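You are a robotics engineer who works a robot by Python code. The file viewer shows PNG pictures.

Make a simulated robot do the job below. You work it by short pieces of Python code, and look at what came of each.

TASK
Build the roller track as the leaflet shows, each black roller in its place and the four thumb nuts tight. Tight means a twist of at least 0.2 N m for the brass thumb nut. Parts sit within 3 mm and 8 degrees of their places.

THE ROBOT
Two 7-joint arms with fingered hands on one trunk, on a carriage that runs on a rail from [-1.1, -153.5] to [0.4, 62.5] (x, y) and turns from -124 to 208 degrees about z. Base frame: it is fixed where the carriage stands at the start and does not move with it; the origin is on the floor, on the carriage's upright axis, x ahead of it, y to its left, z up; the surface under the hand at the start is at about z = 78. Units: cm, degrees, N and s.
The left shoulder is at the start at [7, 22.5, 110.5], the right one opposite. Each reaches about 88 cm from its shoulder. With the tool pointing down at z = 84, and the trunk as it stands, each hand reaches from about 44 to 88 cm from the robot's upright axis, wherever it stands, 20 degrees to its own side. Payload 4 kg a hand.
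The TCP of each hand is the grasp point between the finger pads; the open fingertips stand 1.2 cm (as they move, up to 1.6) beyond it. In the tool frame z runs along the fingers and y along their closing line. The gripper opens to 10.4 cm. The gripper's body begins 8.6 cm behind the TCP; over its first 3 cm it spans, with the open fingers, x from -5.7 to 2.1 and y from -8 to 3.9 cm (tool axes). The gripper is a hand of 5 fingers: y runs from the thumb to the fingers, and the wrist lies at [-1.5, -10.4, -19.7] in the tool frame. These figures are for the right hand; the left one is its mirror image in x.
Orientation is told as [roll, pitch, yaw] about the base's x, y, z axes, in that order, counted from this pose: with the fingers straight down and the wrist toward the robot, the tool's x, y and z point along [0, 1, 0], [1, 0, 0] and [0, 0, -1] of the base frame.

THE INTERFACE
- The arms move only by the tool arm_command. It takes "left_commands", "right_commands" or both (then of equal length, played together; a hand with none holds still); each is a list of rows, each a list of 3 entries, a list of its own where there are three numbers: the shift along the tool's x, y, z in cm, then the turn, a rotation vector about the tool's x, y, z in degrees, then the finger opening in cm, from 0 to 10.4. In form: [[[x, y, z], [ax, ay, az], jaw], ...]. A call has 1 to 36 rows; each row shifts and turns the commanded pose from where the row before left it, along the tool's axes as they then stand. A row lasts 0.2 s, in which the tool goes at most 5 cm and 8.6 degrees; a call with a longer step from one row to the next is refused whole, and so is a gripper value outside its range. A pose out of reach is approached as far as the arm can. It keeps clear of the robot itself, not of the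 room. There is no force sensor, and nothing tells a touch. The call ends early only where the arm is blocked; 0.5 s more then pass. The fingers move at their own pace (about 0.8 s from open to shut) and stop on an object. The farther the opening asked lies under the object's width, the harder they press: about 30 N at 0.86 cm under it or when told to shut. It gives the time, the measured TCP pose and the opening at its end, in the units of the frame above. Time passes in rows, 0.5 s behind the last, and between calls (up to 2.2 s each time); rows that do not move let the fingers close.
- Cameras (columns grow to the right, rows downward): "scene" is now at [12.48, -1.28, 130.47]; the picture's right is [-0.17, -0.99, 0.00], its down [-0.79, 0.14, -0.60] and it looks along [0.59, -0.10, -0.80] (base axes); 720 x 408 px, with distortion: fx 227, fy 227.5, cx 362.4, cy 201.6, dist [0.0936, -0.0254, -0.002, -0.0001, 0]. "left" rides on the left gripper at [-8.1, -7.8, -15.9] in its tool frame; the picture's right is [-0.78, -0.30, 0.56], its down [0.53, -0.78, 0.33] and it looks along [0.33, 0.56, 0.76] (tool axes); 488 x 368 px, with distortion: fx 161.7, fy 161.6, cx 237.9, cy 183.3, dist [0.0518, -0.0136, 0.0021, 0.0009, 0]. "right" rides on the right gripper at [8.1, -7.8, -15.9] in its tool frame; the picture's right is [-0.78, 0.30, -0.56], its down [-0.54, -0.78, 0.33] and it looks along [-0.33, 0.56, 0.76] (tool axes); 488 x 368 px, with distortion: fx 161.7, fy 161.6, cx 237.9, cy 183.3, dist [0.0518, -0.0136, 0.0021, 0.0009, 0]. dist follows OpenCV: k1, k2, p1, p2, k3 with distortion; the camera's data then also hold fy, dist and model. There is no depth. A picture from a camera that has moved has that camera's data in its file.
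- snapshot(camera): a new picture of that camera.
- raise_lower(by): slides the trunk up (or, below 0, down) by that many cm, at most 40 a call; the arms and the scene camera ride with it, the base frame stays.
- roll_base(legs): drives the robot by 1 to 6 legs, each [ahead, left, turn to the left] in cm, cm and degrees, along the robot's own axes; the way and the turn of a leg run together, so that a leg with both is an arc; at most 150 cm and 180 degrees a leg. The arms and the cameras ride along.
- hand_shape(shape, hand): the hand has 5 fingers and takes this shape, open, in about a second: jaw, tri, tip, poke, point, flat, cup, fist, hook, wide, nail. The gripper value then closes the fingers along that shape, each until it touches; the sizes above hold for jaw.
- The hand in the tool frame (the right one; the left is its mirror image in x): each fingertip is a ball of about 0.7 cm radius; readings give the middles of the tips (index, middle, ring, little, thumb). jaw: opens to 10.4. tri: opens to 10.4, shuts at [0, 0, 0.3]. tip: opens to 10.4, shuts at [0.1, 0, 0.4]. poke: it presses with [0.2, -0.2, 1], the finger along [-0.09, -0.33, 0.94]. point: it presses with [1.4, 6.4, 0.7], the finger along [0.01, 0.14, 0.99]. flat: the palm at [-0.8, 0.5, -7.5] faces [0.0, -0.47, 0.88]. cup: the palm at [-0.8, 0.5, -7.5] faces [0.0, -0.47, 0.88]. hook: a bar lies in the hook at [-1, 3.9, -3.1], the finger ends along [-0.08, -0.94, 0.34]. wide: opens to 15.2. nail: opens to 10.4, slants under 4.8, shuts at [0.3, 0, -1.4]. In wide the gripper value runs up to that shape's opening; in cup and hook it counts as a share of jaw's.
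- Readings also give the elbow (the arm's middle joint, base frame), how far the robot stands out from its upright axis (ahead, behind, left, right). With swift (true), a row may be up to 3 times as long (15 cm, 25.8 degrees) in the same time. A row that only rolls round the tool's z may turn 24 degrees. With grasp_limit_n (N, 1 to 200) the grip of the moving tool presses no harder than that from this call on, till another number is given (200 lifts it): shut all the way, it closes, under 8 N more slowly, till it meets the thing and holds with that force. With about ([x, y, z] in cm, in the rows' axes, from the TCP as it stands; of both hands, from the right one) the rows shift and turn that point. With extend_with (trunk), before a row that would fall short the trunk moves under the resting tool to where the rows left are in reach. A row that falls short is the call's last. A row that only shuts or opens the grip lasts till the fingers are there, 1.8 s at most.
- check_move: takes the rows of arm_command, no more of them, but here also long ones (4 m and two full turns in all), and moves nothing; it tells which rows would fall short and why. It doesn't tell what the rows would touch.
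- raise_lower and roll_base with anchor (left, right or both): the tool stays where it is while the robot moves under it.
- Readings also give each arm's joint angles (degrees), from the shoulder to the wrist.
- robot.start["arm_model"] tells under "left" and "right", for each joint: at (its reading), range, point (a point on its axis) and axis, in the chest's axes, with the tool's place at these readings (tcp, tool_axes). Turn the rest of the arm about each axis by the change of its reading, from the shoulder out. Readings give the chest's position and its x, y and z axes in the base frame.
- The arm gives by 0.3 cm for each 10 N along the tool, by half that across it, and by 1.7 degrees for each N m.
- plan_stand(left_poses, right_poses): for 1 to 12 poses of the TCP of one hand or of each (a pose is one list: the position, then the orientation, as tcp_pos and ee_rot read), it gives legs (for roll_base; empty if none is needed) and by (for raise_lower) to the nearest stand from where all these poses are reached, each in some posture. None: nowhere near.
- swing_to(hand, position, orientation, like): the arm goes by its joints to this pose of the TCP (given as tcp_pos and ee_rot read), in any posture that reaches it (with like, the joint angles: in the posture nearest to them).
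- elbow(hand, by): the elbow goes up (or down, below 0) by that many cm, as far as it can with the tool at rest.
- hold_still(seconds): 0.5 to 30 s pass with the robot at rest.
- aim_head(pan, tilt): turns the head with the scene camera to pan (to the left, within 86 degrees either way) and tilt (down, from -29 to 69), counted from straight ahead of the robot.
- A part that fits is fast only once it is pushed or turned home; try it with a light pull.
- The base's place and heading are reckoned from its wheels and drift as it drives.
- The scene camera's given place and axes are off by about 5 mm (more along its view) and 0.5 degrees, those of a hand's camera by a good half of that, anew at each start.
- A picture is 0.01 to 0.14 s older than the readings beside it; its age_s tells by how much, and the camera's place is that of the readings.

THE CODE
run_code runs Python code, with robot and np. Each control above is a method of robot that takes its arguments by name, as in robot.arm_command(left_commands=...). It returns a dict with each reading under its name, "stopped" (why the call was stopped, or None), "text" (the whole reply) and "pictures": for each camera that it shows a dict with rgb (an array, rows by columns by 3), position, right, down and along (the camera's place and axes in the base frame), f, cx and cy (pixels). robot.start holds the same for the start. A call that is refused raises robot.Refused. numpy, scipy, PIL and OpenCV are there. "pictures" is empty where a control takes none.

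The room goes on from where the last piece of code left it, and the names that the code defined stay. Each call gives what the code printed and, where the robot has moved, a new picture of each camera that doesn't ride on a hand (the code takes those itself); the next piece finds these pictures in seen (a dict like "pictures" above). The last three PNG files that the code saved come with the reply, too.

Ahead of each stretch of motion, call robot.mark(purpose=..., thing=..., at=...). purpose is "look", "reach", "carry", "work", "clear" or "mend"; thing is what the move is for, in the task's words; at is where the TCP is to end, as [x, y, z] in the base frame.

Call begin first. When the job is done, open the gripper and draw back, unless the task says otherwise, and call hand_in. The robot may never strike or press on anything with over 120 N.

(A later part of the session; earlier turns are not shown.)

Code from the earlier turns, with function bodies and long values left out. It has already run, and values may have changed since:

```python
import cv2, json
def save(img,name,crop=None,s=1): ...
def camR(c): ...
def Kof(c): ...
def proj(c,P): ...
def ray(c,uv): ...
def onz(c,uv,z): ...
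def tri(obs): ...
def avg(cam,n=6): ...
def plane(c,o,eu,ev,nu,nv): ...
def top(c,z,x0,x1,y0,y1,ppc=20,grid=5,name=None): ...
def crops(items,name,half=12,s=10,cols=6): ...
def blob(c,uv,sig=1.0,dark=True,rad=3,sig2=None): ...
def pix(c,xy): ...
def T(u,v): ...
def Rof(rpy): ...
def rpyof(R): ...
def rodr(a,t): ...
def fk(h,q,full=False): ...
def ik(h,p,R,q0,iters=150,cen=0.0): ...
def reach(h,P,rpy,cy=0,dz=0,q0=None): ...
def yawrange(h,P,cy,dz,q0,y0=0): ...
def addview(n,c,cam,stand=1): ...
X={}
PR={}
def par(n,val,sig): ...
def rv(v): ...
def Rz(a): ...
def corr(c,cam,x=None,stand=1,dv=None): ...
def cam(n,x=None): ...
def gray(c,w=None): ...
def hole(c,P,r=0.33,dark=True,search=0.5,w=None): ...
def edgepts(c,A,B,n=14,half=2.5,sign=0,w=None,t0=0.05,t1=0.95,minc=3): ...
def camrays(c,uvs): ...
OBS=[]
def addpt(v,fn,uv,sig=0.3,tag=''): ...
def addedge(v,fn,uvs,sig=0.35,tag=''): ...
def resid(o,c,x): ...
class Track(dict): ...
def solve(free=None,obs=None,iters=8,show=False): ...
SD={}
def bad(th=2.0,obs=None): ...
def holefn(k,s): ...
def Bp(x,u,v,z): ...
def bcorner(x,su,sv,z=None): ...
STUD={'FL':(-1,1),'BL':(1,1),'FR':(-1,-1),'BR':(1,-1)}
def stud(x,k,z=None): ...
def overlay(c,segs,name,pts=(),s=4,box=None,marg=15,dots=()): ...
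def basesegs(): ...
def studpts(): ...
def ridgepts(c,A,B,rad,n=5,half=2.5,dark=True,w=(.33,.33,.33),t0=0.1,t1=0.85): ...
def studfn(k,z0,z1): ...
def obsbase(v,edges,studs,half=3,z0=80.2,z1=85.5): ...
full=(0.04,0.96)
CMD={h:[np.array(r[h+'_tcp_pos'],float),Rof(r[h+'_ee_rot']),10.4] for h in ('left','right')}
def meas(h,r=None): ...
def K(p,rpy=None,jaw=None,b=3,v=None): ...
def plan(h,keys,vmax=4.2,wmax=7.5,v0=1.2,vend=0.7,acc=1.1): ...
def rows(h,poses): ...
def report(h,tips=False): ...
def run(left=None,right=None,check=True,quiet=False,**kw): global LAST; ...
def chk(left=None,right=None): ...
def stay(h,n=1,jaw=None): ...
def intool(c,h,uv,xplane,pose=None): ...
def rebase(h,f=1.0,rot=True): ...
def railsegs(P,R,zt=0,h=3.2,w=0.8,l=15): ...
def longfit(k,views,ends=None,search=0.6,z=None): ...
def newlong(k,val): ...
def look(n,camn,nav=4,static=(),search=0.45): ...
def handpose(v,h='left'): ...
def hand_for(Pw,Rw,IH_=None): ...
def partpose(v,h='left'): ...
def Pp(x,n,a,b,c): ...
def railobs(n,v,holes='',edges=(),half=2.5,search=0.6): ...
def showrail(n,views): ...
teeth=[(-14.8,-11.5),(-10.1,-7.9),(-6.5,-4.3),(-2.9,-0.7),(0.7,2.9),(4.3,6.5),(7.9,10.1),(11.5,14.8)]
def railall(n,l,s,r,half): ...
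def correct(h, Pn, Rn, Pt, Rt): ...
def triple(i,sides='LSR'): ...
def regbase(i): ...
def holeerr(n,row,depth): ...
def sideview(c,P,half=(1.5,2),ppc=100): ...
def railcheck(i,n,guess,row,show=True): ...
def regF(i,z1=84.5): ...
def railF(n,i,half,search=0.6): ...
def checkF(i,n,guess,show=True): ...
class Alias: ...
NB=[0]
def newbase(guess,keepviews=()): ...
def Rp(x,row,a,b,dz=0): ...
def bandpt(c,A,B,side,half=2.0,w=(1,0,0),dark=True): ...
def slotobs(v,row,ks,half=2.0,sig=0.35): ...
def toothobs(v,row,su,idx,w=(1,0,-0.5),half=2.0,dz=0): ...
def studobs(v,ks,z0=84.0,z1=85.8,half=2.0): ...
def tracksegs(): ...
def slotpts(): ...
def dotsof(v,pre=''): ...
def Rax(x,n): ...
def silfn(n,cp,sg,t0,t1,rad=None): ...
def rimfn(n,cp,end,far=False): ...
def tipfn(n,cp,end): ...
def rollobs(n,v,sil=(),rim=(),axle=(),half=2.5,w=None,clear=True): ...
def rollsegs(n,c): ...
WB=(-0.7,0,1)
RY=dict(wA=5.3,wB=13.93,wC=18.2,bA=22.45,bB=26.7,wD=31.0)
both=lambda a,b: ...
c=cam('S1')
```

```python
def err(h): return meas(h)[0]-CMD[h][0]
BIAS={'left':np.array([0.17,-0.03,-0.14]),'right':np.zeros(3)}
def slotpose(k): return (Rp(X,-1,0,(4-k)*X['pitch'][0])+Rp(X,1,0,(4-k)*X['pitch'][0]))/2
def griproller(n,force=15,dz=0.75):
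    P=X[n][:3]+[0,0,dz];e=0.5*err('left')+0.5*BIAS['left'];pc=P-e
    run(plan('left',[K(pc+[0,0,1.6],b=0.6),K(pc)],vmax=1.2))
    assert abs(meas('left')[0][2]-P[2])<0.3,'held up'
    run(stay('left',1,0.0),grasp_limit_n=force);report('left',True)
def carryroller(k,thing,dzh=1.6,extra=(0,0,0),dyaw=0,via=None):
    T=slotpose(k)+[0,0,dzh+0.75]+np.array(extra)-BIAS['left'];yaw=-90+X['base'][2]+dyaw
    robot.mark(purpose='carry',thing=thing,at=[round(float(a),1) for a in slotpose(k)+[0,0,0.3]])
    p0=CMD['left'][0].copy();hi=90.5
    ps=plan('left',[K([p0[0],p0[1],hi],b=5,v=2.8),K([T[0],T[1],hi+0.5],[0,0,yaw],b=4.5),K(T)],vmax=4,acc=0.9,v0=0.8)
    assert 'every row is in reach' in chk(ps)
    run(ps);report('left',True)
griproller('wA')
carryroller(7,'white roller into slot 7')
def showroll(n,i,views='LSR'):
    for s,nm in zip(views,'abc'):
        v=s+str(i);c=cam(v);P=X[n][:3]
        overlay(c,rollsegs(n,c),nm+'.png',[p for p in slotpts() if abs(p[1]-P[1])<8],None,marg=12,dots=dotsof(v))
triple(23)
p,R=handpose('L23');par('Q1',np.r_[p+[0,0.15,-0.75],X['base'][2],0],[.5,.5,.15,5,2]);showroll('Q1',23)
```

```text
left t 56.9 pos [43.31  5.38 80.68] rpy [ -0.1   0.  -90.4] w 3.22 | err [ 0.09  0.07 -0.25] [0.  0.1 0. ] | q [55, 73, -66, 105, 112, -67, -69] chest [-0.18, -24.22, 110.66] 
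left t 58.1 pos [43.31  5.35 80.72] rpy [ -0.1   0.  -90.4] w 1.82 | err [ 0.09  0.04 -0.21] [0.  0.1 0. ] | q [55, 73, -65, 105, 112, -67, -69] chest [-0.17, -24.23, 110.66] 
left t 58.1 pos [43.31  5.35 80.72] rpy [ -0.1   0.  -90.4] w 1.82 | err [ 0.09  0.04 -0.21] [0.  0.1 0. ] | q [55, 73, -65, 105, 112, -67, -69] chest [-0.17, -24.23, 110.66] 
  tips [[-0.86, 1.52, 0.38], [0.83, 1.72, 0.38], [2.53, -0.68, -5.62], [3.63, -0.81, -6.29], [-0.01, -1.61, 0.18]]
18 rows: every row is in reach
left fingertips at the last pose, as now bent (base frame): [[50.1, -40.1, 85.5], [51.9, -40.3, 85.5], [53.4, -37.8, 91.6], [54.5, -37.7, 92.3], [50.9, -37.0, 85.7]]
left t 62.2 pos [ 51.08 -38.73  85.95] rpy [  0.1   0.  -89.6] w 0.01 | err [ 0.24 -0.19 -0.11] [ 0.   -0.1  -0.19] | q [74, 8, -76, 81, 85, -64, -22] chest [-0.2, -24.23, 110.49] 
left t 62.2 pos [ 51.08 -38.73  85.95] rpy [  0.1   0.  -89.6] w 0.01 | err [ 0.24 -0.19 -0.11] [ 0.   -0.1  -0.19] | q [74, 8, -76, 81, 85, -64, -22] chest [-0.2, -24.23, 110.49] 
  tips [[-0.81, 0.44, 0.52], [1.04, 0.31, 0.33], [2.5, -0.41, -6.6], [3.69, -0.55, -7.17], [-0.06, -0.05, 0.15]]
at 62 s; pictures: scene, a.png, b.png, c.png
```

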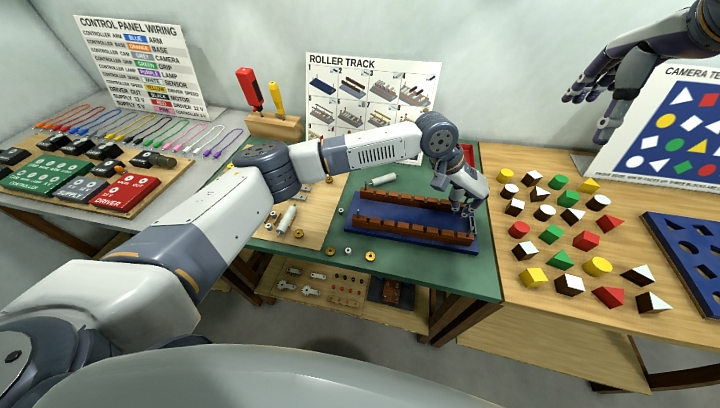

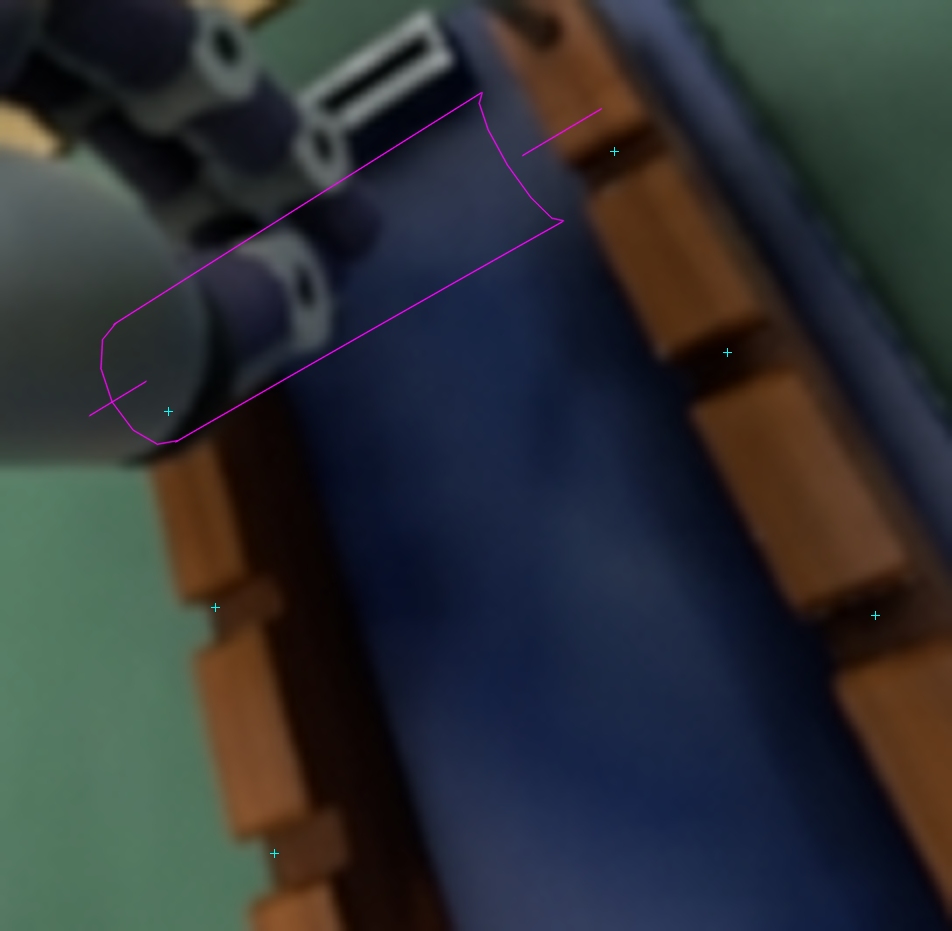

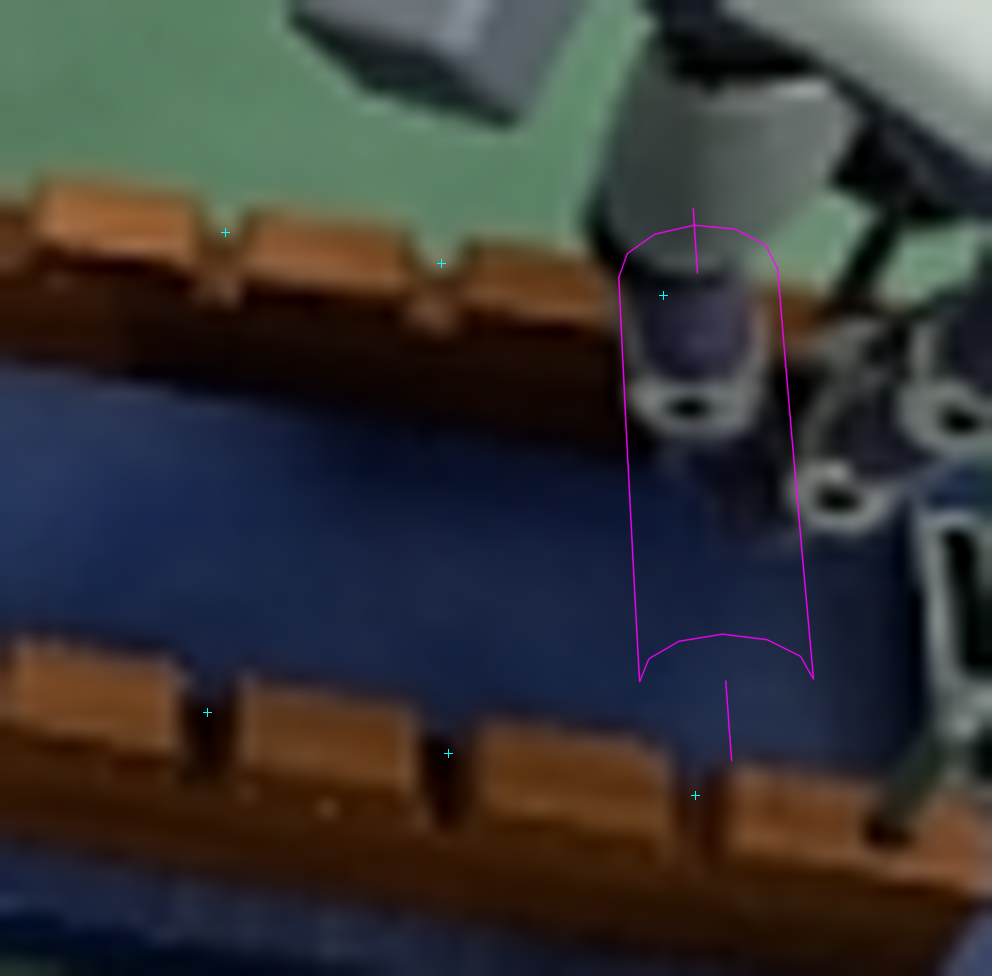

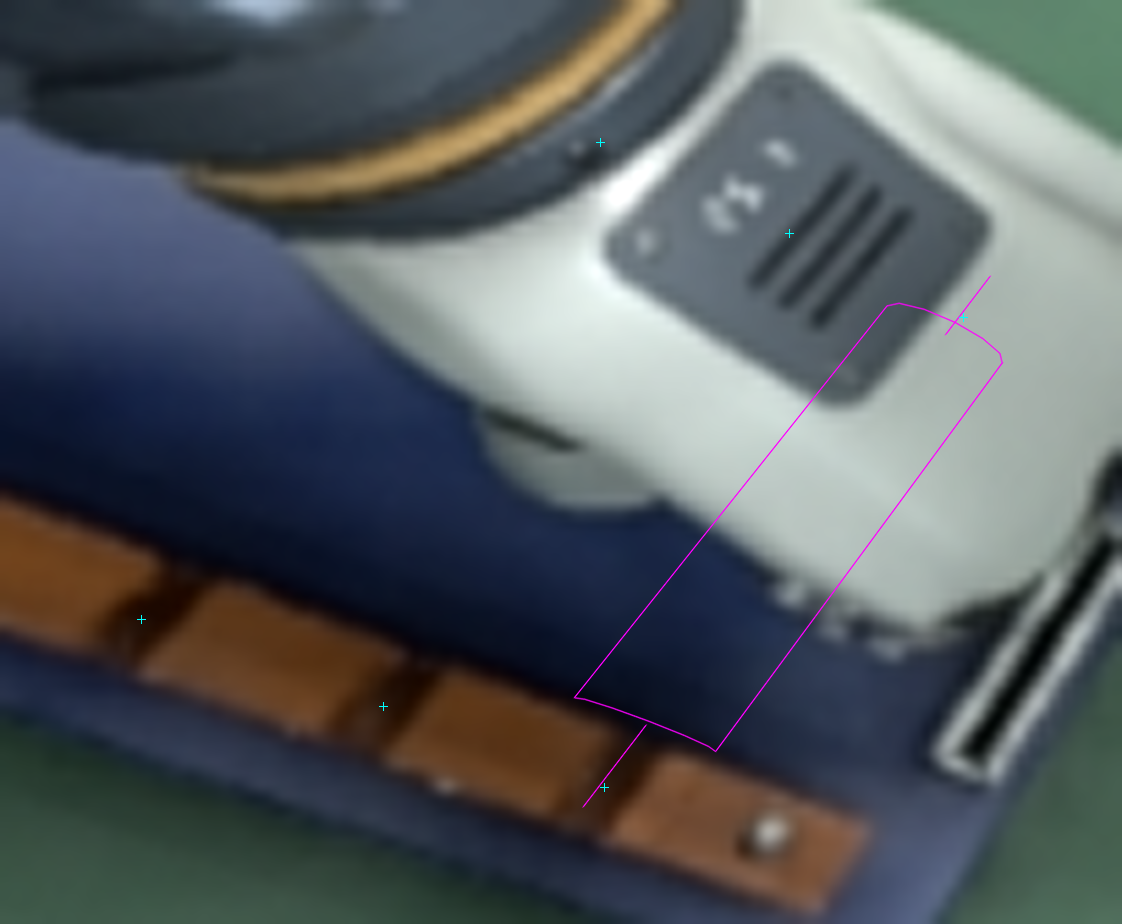

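```python
par('cr',[11.05,8.3,79.6,41.5],[.3,.3,.6,.5])
for v in ('L22','L0','S0','S1'):
    c=cam(v)
    for j in (0,1):
        fn=(lambda j:lambda x:(np.array([41.8,x['cr'][j],x['cr'][2]]),np.array([43.2,x['cr'][j]-0.01,x['cr'][2]])))(j)
        addedge(v,fn,ridgepts(c,*fn(X),0.15,n=2,half=1.8,dark=False,w=(1,0,0),t0=0,t1=1),0.3,'cr')
solve(free=['cr'],obs=[o for o in OBS if o[5]=='cr']);print(X['cr'],SD['cr'])
OBS[:]=[o for o in OBS if o[5]!='cr']
def box(x0,x1,y0,y1,z0,z1):
    P=lambda a,b,c:np.array([a,b,c],float)
    return [(P(x0,y0,z1),P(x1,y0,z1)),(P(x0,y1,z1),P(x1,y1,z1)),(P(x0,y0,z1),P(x0,y1,z1)),(P(x0,y0,z0),P(x0,y1,z0)),(P(x0,y0,z0),P(x0,y0,z1)),(P(x0,y1,z0),P(x0,y1,z1)),(P(x1,y0,z1),P(x1,y1,z1))]
sg=sum([box(41.45,45.45,X['cr'][j]-.15,X['cr'][j]+.15,78.8,X['cr'][2]) for j in (0,1)],[])
overlay(cam('L22'),sg,'a.png',s=None,marg=8);overlay(cam('S1'),sg,'b.png',s=None,marg=8)
c=cam('S23');overlay(c,rollsegs('wA',c),'c.png',s=None,marg=15);
```

```text
rms 0.2 n 16
[11.02  8.25 79.96 41.5 ] [0.02 0.02 0.05 0.5 ]
at 62 s; pictures: a.png, b.png, c.png
```

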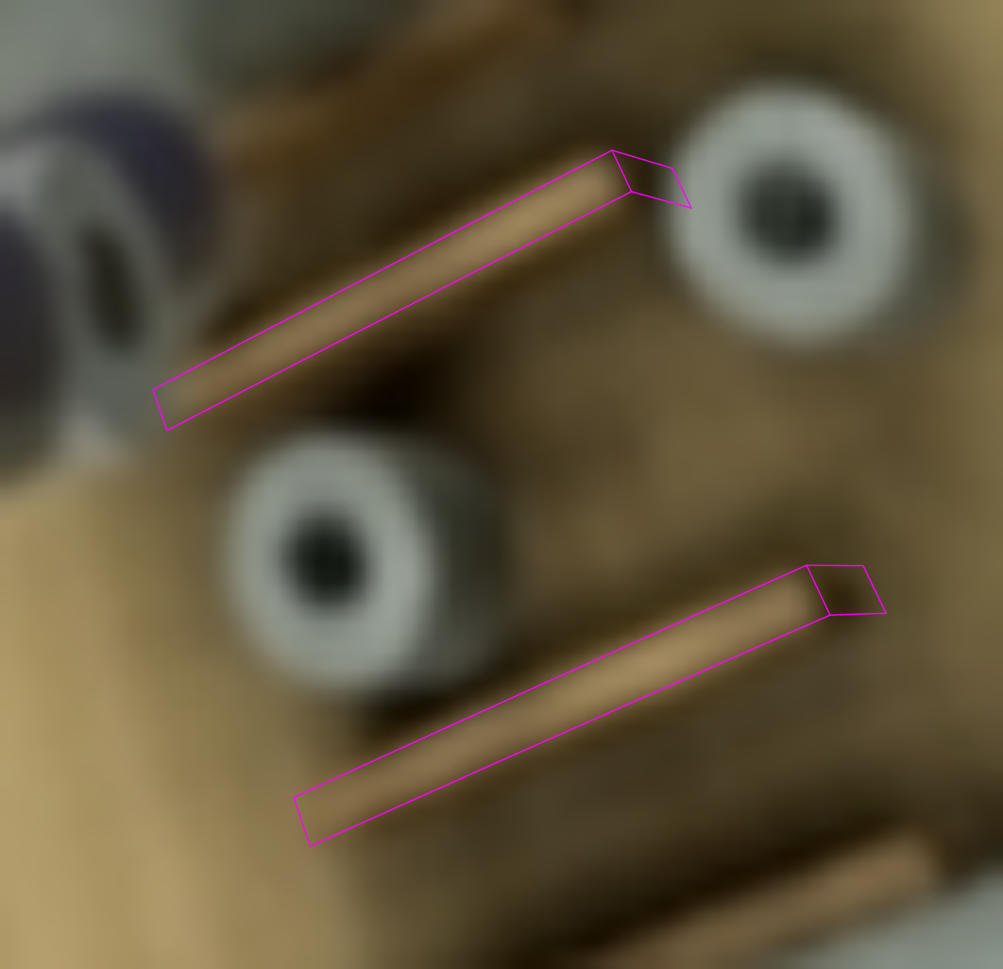

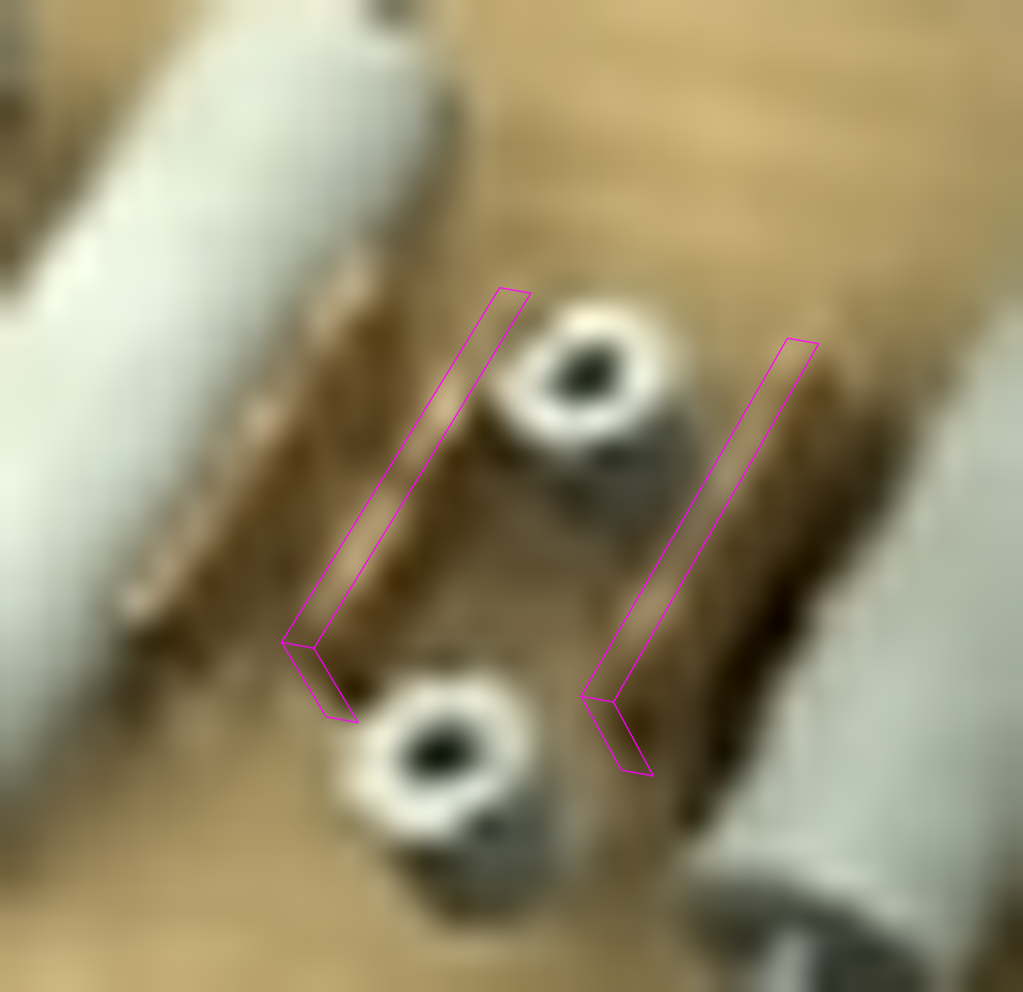

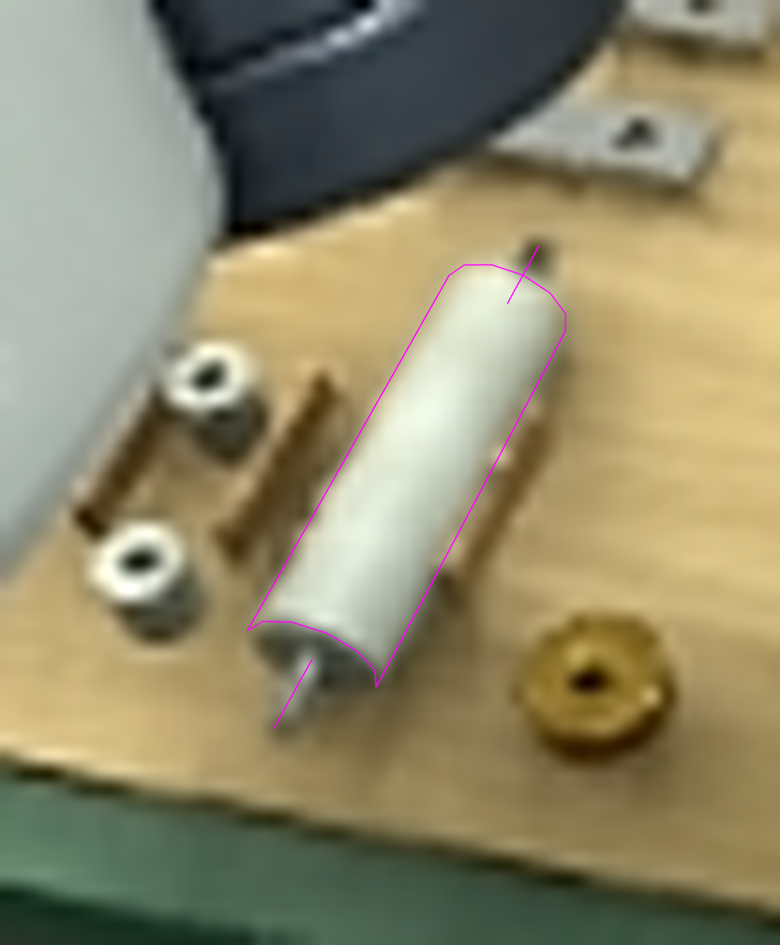

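```python
OBS[:]=[o for o in OBS if o[0][1:]!='23']
robot.mark(purpose='mend',thing='white roller that stayed in its cradle',at=[43.4,5.3,80.9])
p0=CMD['left'][0].copy();P=X['wA'][:3]
T=P+[0,0,0.92]-np.array([0.12,0.03,-0.2])
ps=plan('left',[K(p0+[0,0,5],b=4),K([T[0],T[1],90.5],[0,-3.5,-90.5],3.0,b=5),K(T+[0,0,2.5],b=1,v=3),K(T,v=1.2)])
assert 'every row is in reach' in chk(ps)
run(ps);report('left',True)
run(stay('left',1,0.0),grasp_limit_n=7);report('left',True)
L24=look('L24','left');S24=look('S24','scene')
c=cam('L24');overlay(c,rollsegs('wA',c),'a.png',s=None,marg=25)
c=cam('S24');overlay(c,rollsegs('wA',c),'b.png',s=None,marg=15);
```

```text
18 rows: every row is in reach
left fingertips at the last pose, as now bent (base frame): [[42.6, 4.8, 80.6], [44.4, 4.9, 80.7], [45.9, 6.0, 87.5], [47.1, 6.1, 88.0], [43.5, 5.3, 80.7]]
left t 66.1 pos [43.5   5.13 80.95] rpy [  0.2  -3.3 -90.5] w 2.97 | err [ 0.22 -0.15 -0.17] [ 0.2  -0.2   0.01] | q [51, 73, -62, 104, 115, -67, -72] chest [-0.12, -24.32, 110.71] 
left t 66.1 pos [43.5   5.13 80.95] rpy [  0.2  -3.3 -90.5] w 2.97 | err [ 0.22 -0.15 -0.17] [ 0.2  -0.2   0.01] | q [51, 73, -62, 104, 115, -67, -72] chest [-0.12, -24.32, 110.71] 
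  tips [[-0.78, 2.19, 0.46], [0.88, 2.21, 0.47], [2.49, -0.7, -5.52], [3.62, -0.77, -6.15], [0.05, -2.32, 0.23]]
left t 67.7 pos [43.44  5.14 81.04] rpy [  0.2  -3.2 -90.3] w 1.45 | err [ 0.16 -0.14 -0.08] [ 0.3  -0.2   0.21] | q [51, 73, -61, 104, 115, -67, -72] chest [-0.13, -24.33, 110.71] 
left t 67.7 pos [43.44  5.14 81.04] rpy [  0.2  -3.2 -90.3] w 1.45 | err [ 0.16 -0.14 -0.08] [ 0.3  -0.2   0.21] | q [51, 73, -61, 104, 115, -67, -72] chest [-0.13, -24.33, 110.71] 
  tips [[-0.83, 1.37, 0.36], [0.86, 1.28, 0.41], [2.48, -0.65, -6.05], [3.55, -0.9, -6.58], [0.06, -1.67, 0.32]]
at 68 s; pictures: scene, a.png, b.png
```

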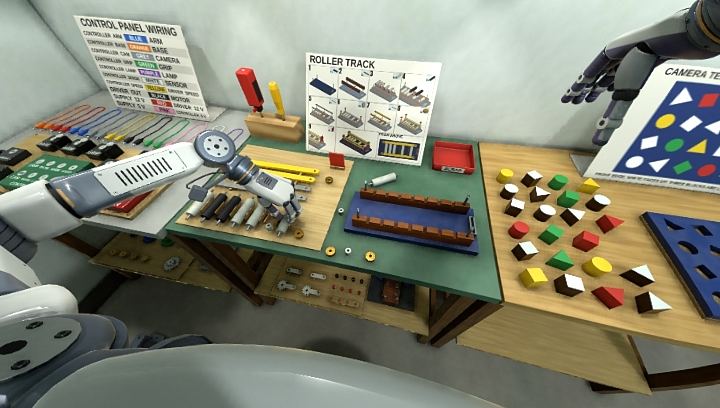

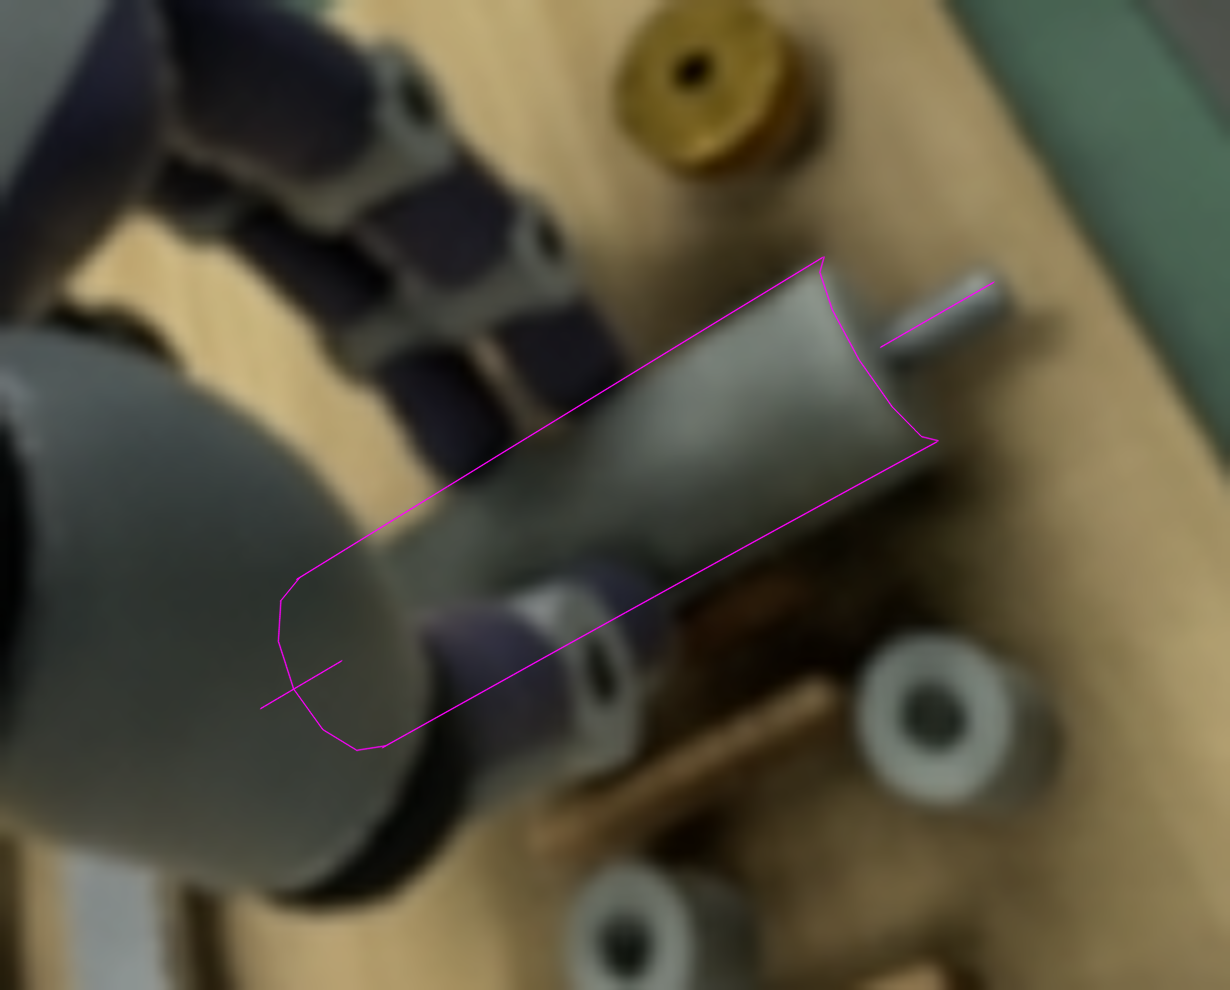

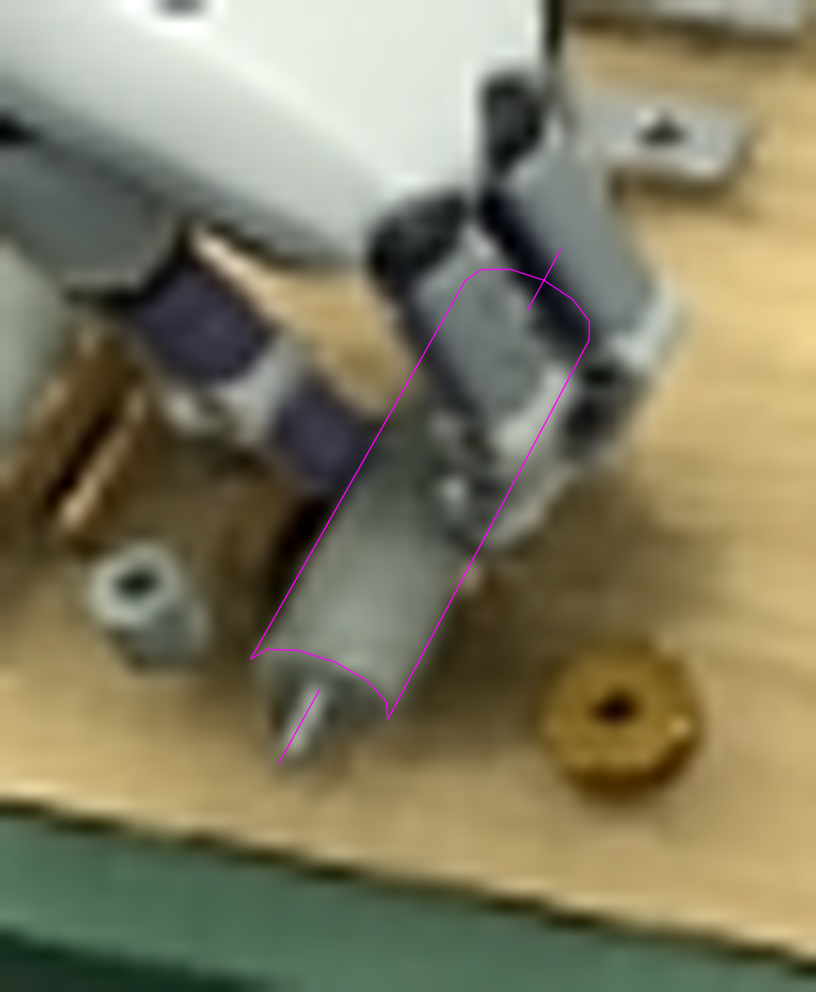

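```python
p0=CMD['left'][0].copy()
run(plan('left',[K(p0+[0,0,1.5])],vmax=0.45,v0=0.25,vend=0.4,acc=0.2));report('left',True)
L25=look('L25','left');S25=look('S25','scene')
par('Q1',X['wA']+[0,0,1.5,0,0],[.5,.5,.15,5,2])
c=cam('L25');overlay(c,rollsegs('Q1',c),'a.png',s=None,marg=25)
c=cam('S25');overlay(c,rollsegs('Q1',c),'b.png',s=None,marg=15);
```

```text
left t 69.0 pos [43.47  5.25 82.44] rpy [  0.2  -3.2 -90.3] w 0.0 | err [ 0.19 -0.03 -0.18] [ 0.3  -0.2   0.21] | q [52, 74, -60, 105, 116, -68, -71] chest [-0.12, -24.33, 110.71] 
left t 69.0 pos [43.47  5.25 82.44] rpy [  0.2  -3.2 -90.3] w 0.0 | err [ 0.19 -0.03 -0.18] [ 0.3  -0.2   0.21] | q [52, 74, -60, 105, 116, -68, -71] chest [-0.12, -24.33, 110.71] 
  tips [[-0.9, 0.65, 0.52], [0.89, 0.55, 0.34], [2.44, -0.76, -5.49], [3.57, -0.8, -6.17], [-0.09, -0.94, 0.26]]
at 69 s; pictures: scene, a.png, b.png
```

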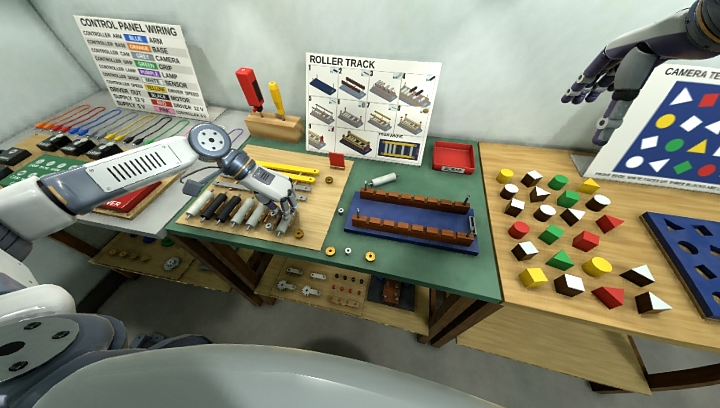

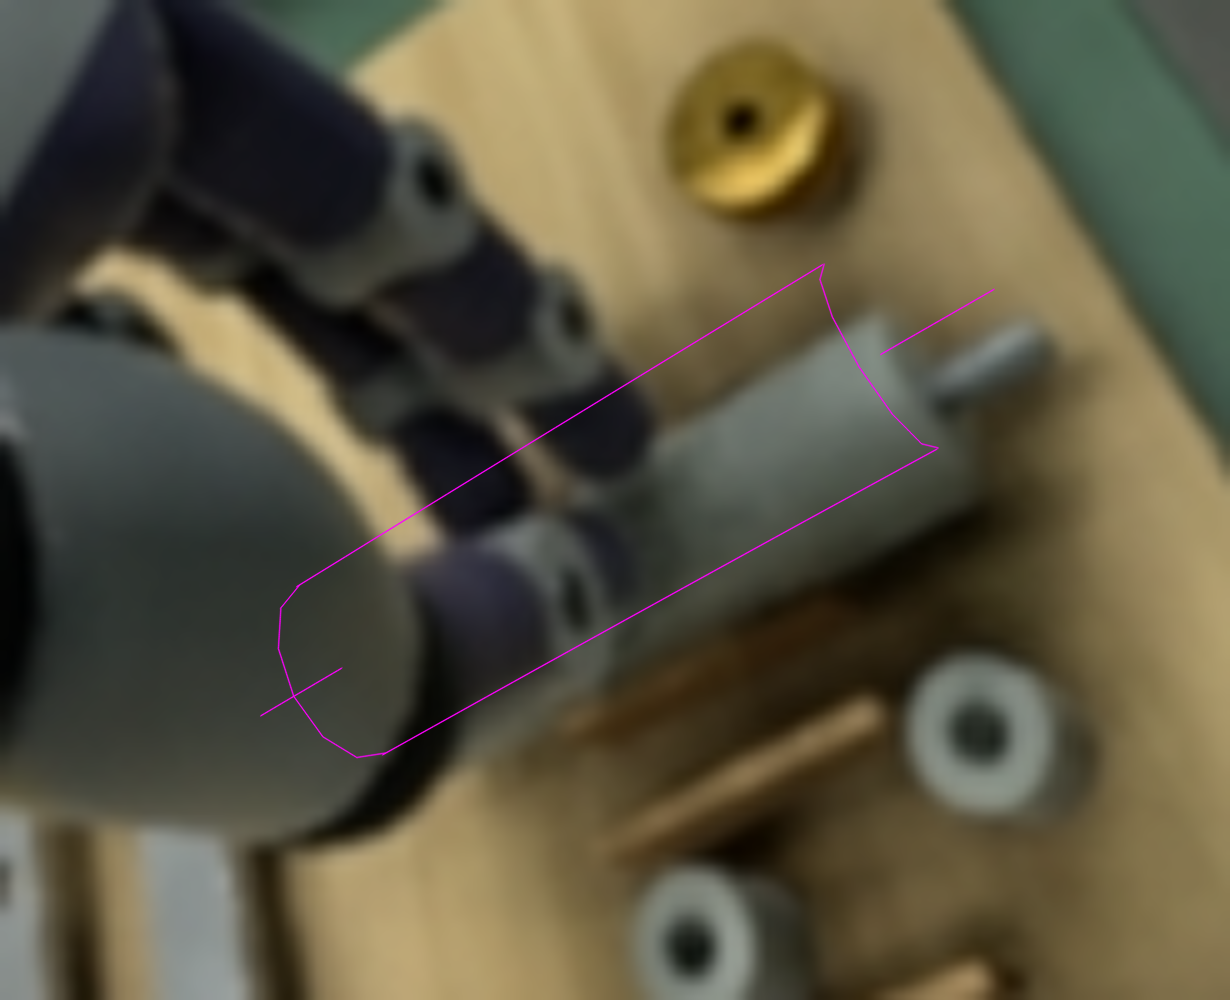

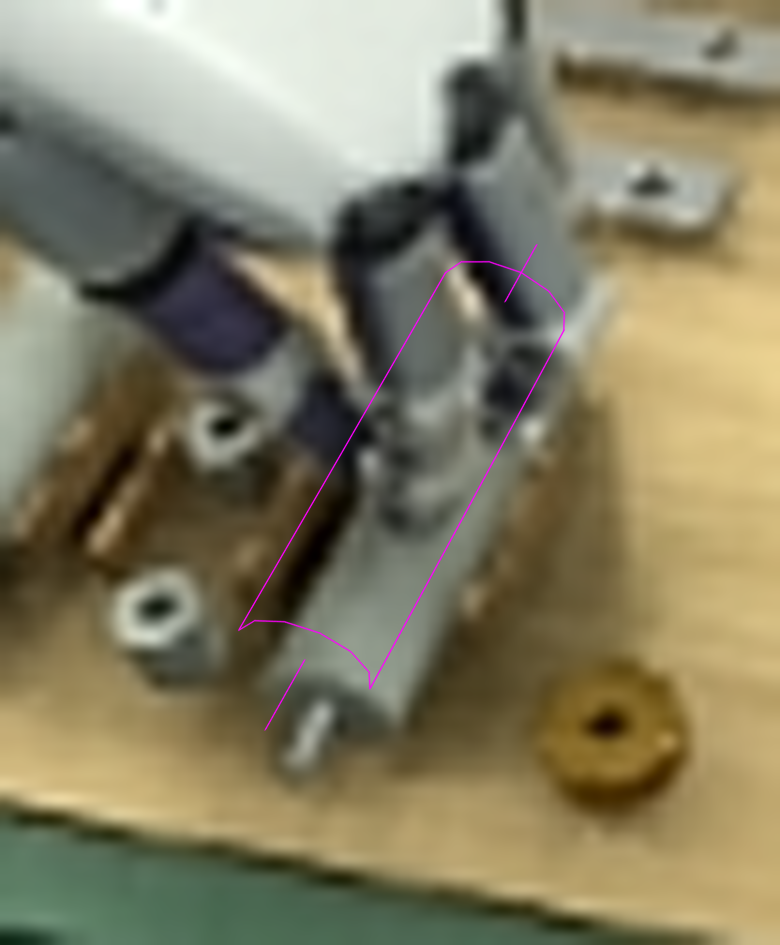

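```python
OBS[:]=[o for o in OBS if o[0][1:] not in('24','25')]
def drawout(P,xg=39.1,zg=80.12,e=None,first=True):
    # P: roller middle. pinch on its upper sides, draw it out along its axis, then grip at the axis
    e=0.5*err('left')+0.5*BIAS['left'] if e is None else e
    R_=CMD['left'][1];A=np.array([P[0],P[1]-0.1,81.0])-e;B=np.array([xg,P[1]-0.07,81.0])-e;C=np.array([xg,P[1]-0.07,zg])-e
    ps=plan('left',[K(A+[0,0,0.9],None,2.6,b=0.4),K(A)],vmax=1.2)
    ps+=[(A,R_,1.1)]
    ps+=[(A+(B-A)*t,R_,1.1) for t in (0.12,0.38,0.66,0.9,1.0)]
    ps+=[(B,R_,2.75)]+[(B+(C-B)*t,R_,2.75) for t in (0.6,1.0)]
    run(ps,grasp_limit_n=10);report('left',True)
drawout(X['wA'][:3])
L26=look('L26','left');S26=look('S26','scene')
par('Q1',X['wA']+[-4.3,0,0,0,0],[.5,.5,.15,5,2])
c=cam('L26');overlay(c,rollsegs('Q1',c),'a.png',s=None,marg=25)
c=cam('S26');overlay(c,rollsegs('Q1',c),'b.png',s=None,marg=15);
```

```text
left t 73.1 pos [39.04  5.19 80.03] rpy [  0.1  -3.3 -90.3] w 2.93 | err [ 0.12 -0.08 -0.25] [ 0.2  -0.1   0.21] | q [46, 80, -62, 112, 116, -61, -73] chest [-0.13, -24.32, 110.71] 
left t 73.1 pos [39.04  5.19 80.03] rpy [  0.1  -3.3 -90.3] w 2.93 | err [ 0.12 -0.08 -0.25] [ 0.2  -0.1   0.21] | q [46, 80, -62, 112, 116, -61, -73] chest [-0.13, -24.32, 110.71] 
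  tips [[-0.89, 2.13, 0.28], [0.86, 2.07, 0.43], [2.49, -0.67, -5.59], [3.57, -0.8, -6.17], [0.08, -2.2, 0.28]]
at 73 s; pictures: scene, a.png, b.png
```

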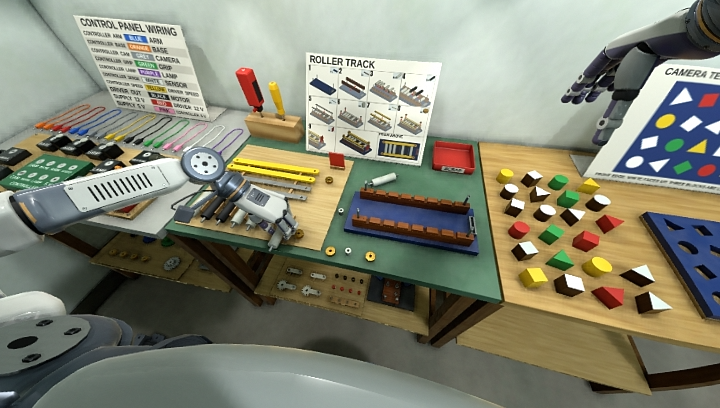

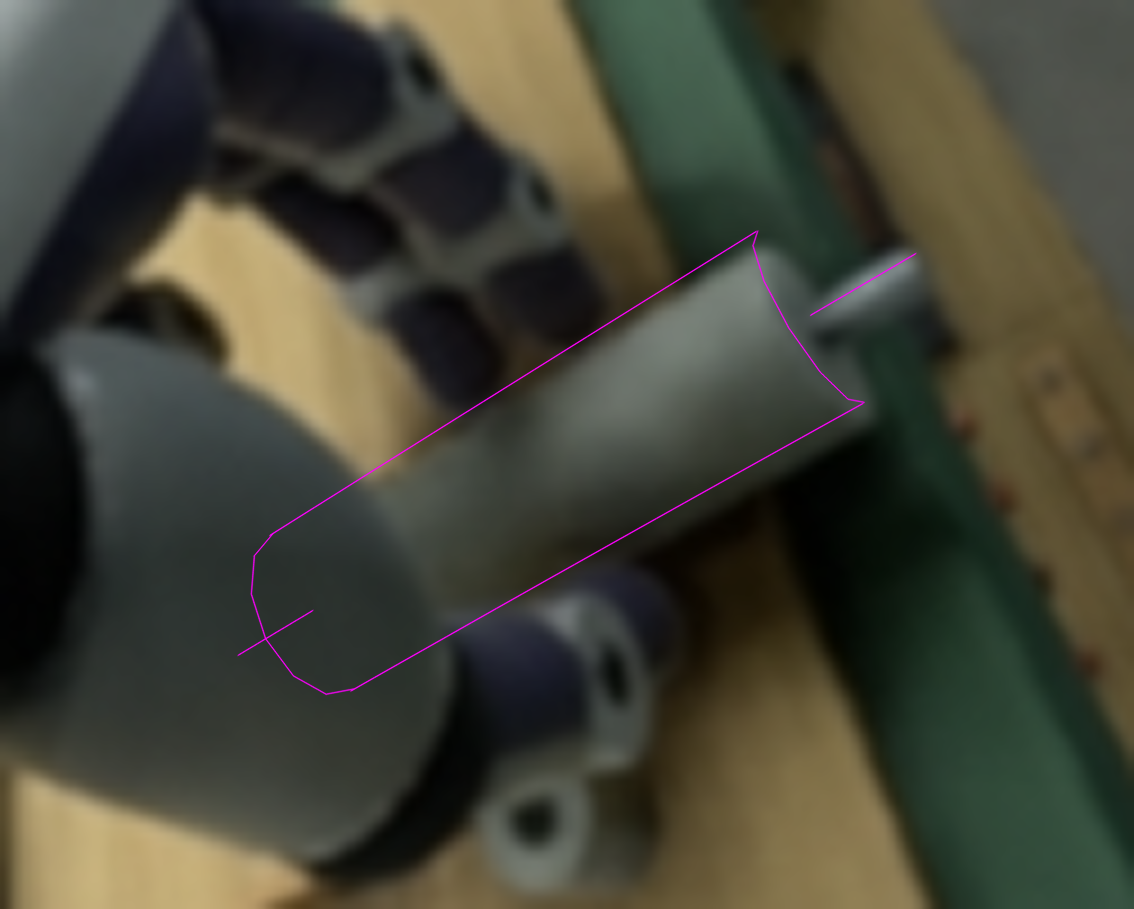

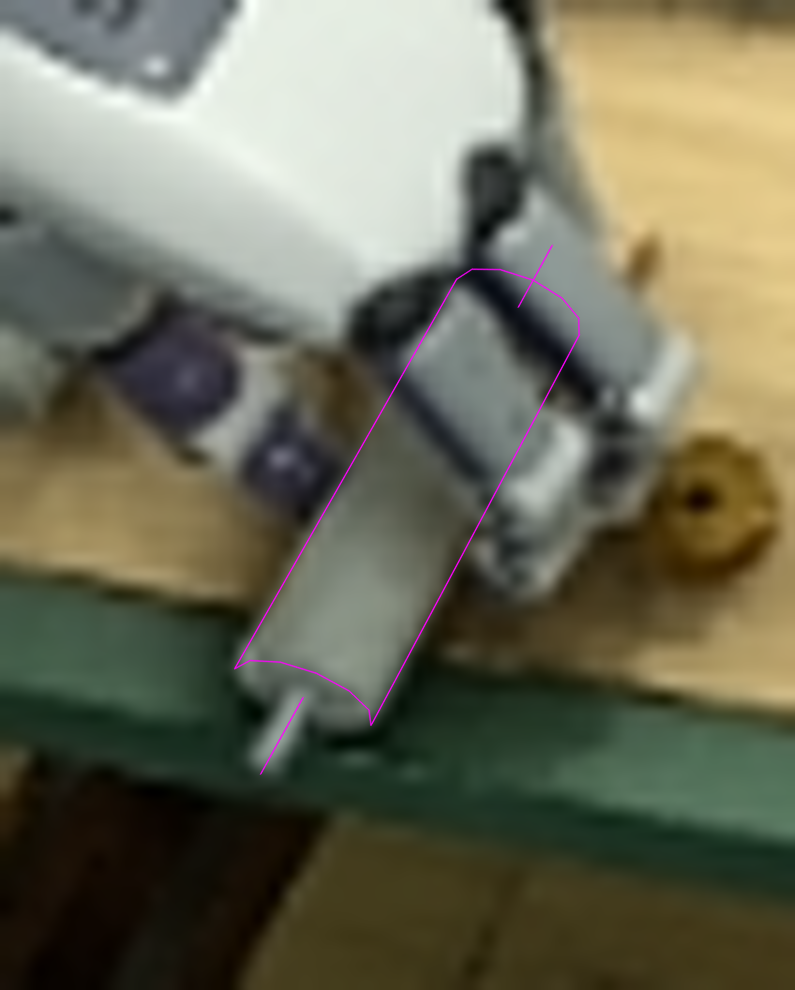

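```python
run(stay('left',1,0.0),grasp_limit_n=12);report('left',True)
robot.mark(purpose='carry',thing='white roller into slot 7',at=[round(float(a),1) for a in slotpose(7)])
p0=CMD['left'][0].copy()
run(plan('left',[K(p0+[0,0,2.0])],vmax=0.8,v0=0.4,vend=0.8,acc=0.3));report('left',True)
L27=look('L27','left',static=('sp1','sp2','n2','n3','sp4'));S27=look('S27','scene',static=('sp3','sp4','n3','n4'))
X['Q1']=X['Q1']+[0,0,2,0,0]
c=cam('L27');overlay(c,rollsegs('Q1',c),'a.png',s=None,marg=25)
c=cam('S27');overlay(c,rollsegs('Q1',c),'b.png',s=None,marg=15);
for o in OBS:
    if o[0]=='L27': print(o[5],o[3],resid(o,cam('L27'),X))
```

```text
left t 74.1 pos [39.05  5.19 79.98] rpy [  0.2  -3.2 -90.3] w 2.32 | err [ 0.13 -0.08 -0.3 ] [ 0.3  -0.2   0.21] | q [46, 80, -62, 112, 116, -61, -73] chest [-0.11, -24.31, 110.7] 
left t 74.1 pos [39.05  5.19 79.98] rpy [  0.2  -3.2 -90.3] w 2.32 | err [ 0.13 -0.08 -0.3 ] [ 0.3  -0.2   0.21] | q [46, 80, -62, 112, 116, -61, -73] chest [-0.11, -24.31, 110.7] 
  tips [[-0.82, 1.81, 0.36], [0.86, 1.77, 0.25], [2.53, -0.67, -5.84], [3.53, -0.83, -6.38], [0.04, -1.68, 0.3]]
left t 75.1 pos [39.15  5.19 82.14] rpy [  0.2  -3.2 -90.3] w 2.22 | err [ 0.23 -0.08 -0.14] [ 0.3  -0.2   0.21] | q [47, 81, -60, 113, 117, -63, -71] chest [-0.13, -24.32, 110.71] 
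left t 75.1 pos [39.15  5.19 82.14] rpy [  0.2  -3.2 -90.3] w 2.22 | err [ 0.23 -0.08 -0.14] [ 0.3  -0.2   0.21] | q [47, 81, -60, 113, 117, -63, -71] chest [-0.13, -24.32, 110.71] 
  tips [[-0.95, 1.82, 0.34], [0.86, 1.77, 0.25], [2.49, -0.63, -6.52], [3.72, -0.65, -7.03], [0.0, -1.6, 0.24]]
sp1 [223.76 275.35] [-0.2  -1.99]
sp2 [249.18 255.75] [-0.38 -1.95]
n2 [234.91 194.49] [-0.8  -2.46]
n3 [235.02 142.94] [-0.25 -0.6 ]
sp4 [224.72 130.88] [-0.31 -0.81]
at 75 s; pictures: scene, a.png, b.png
```

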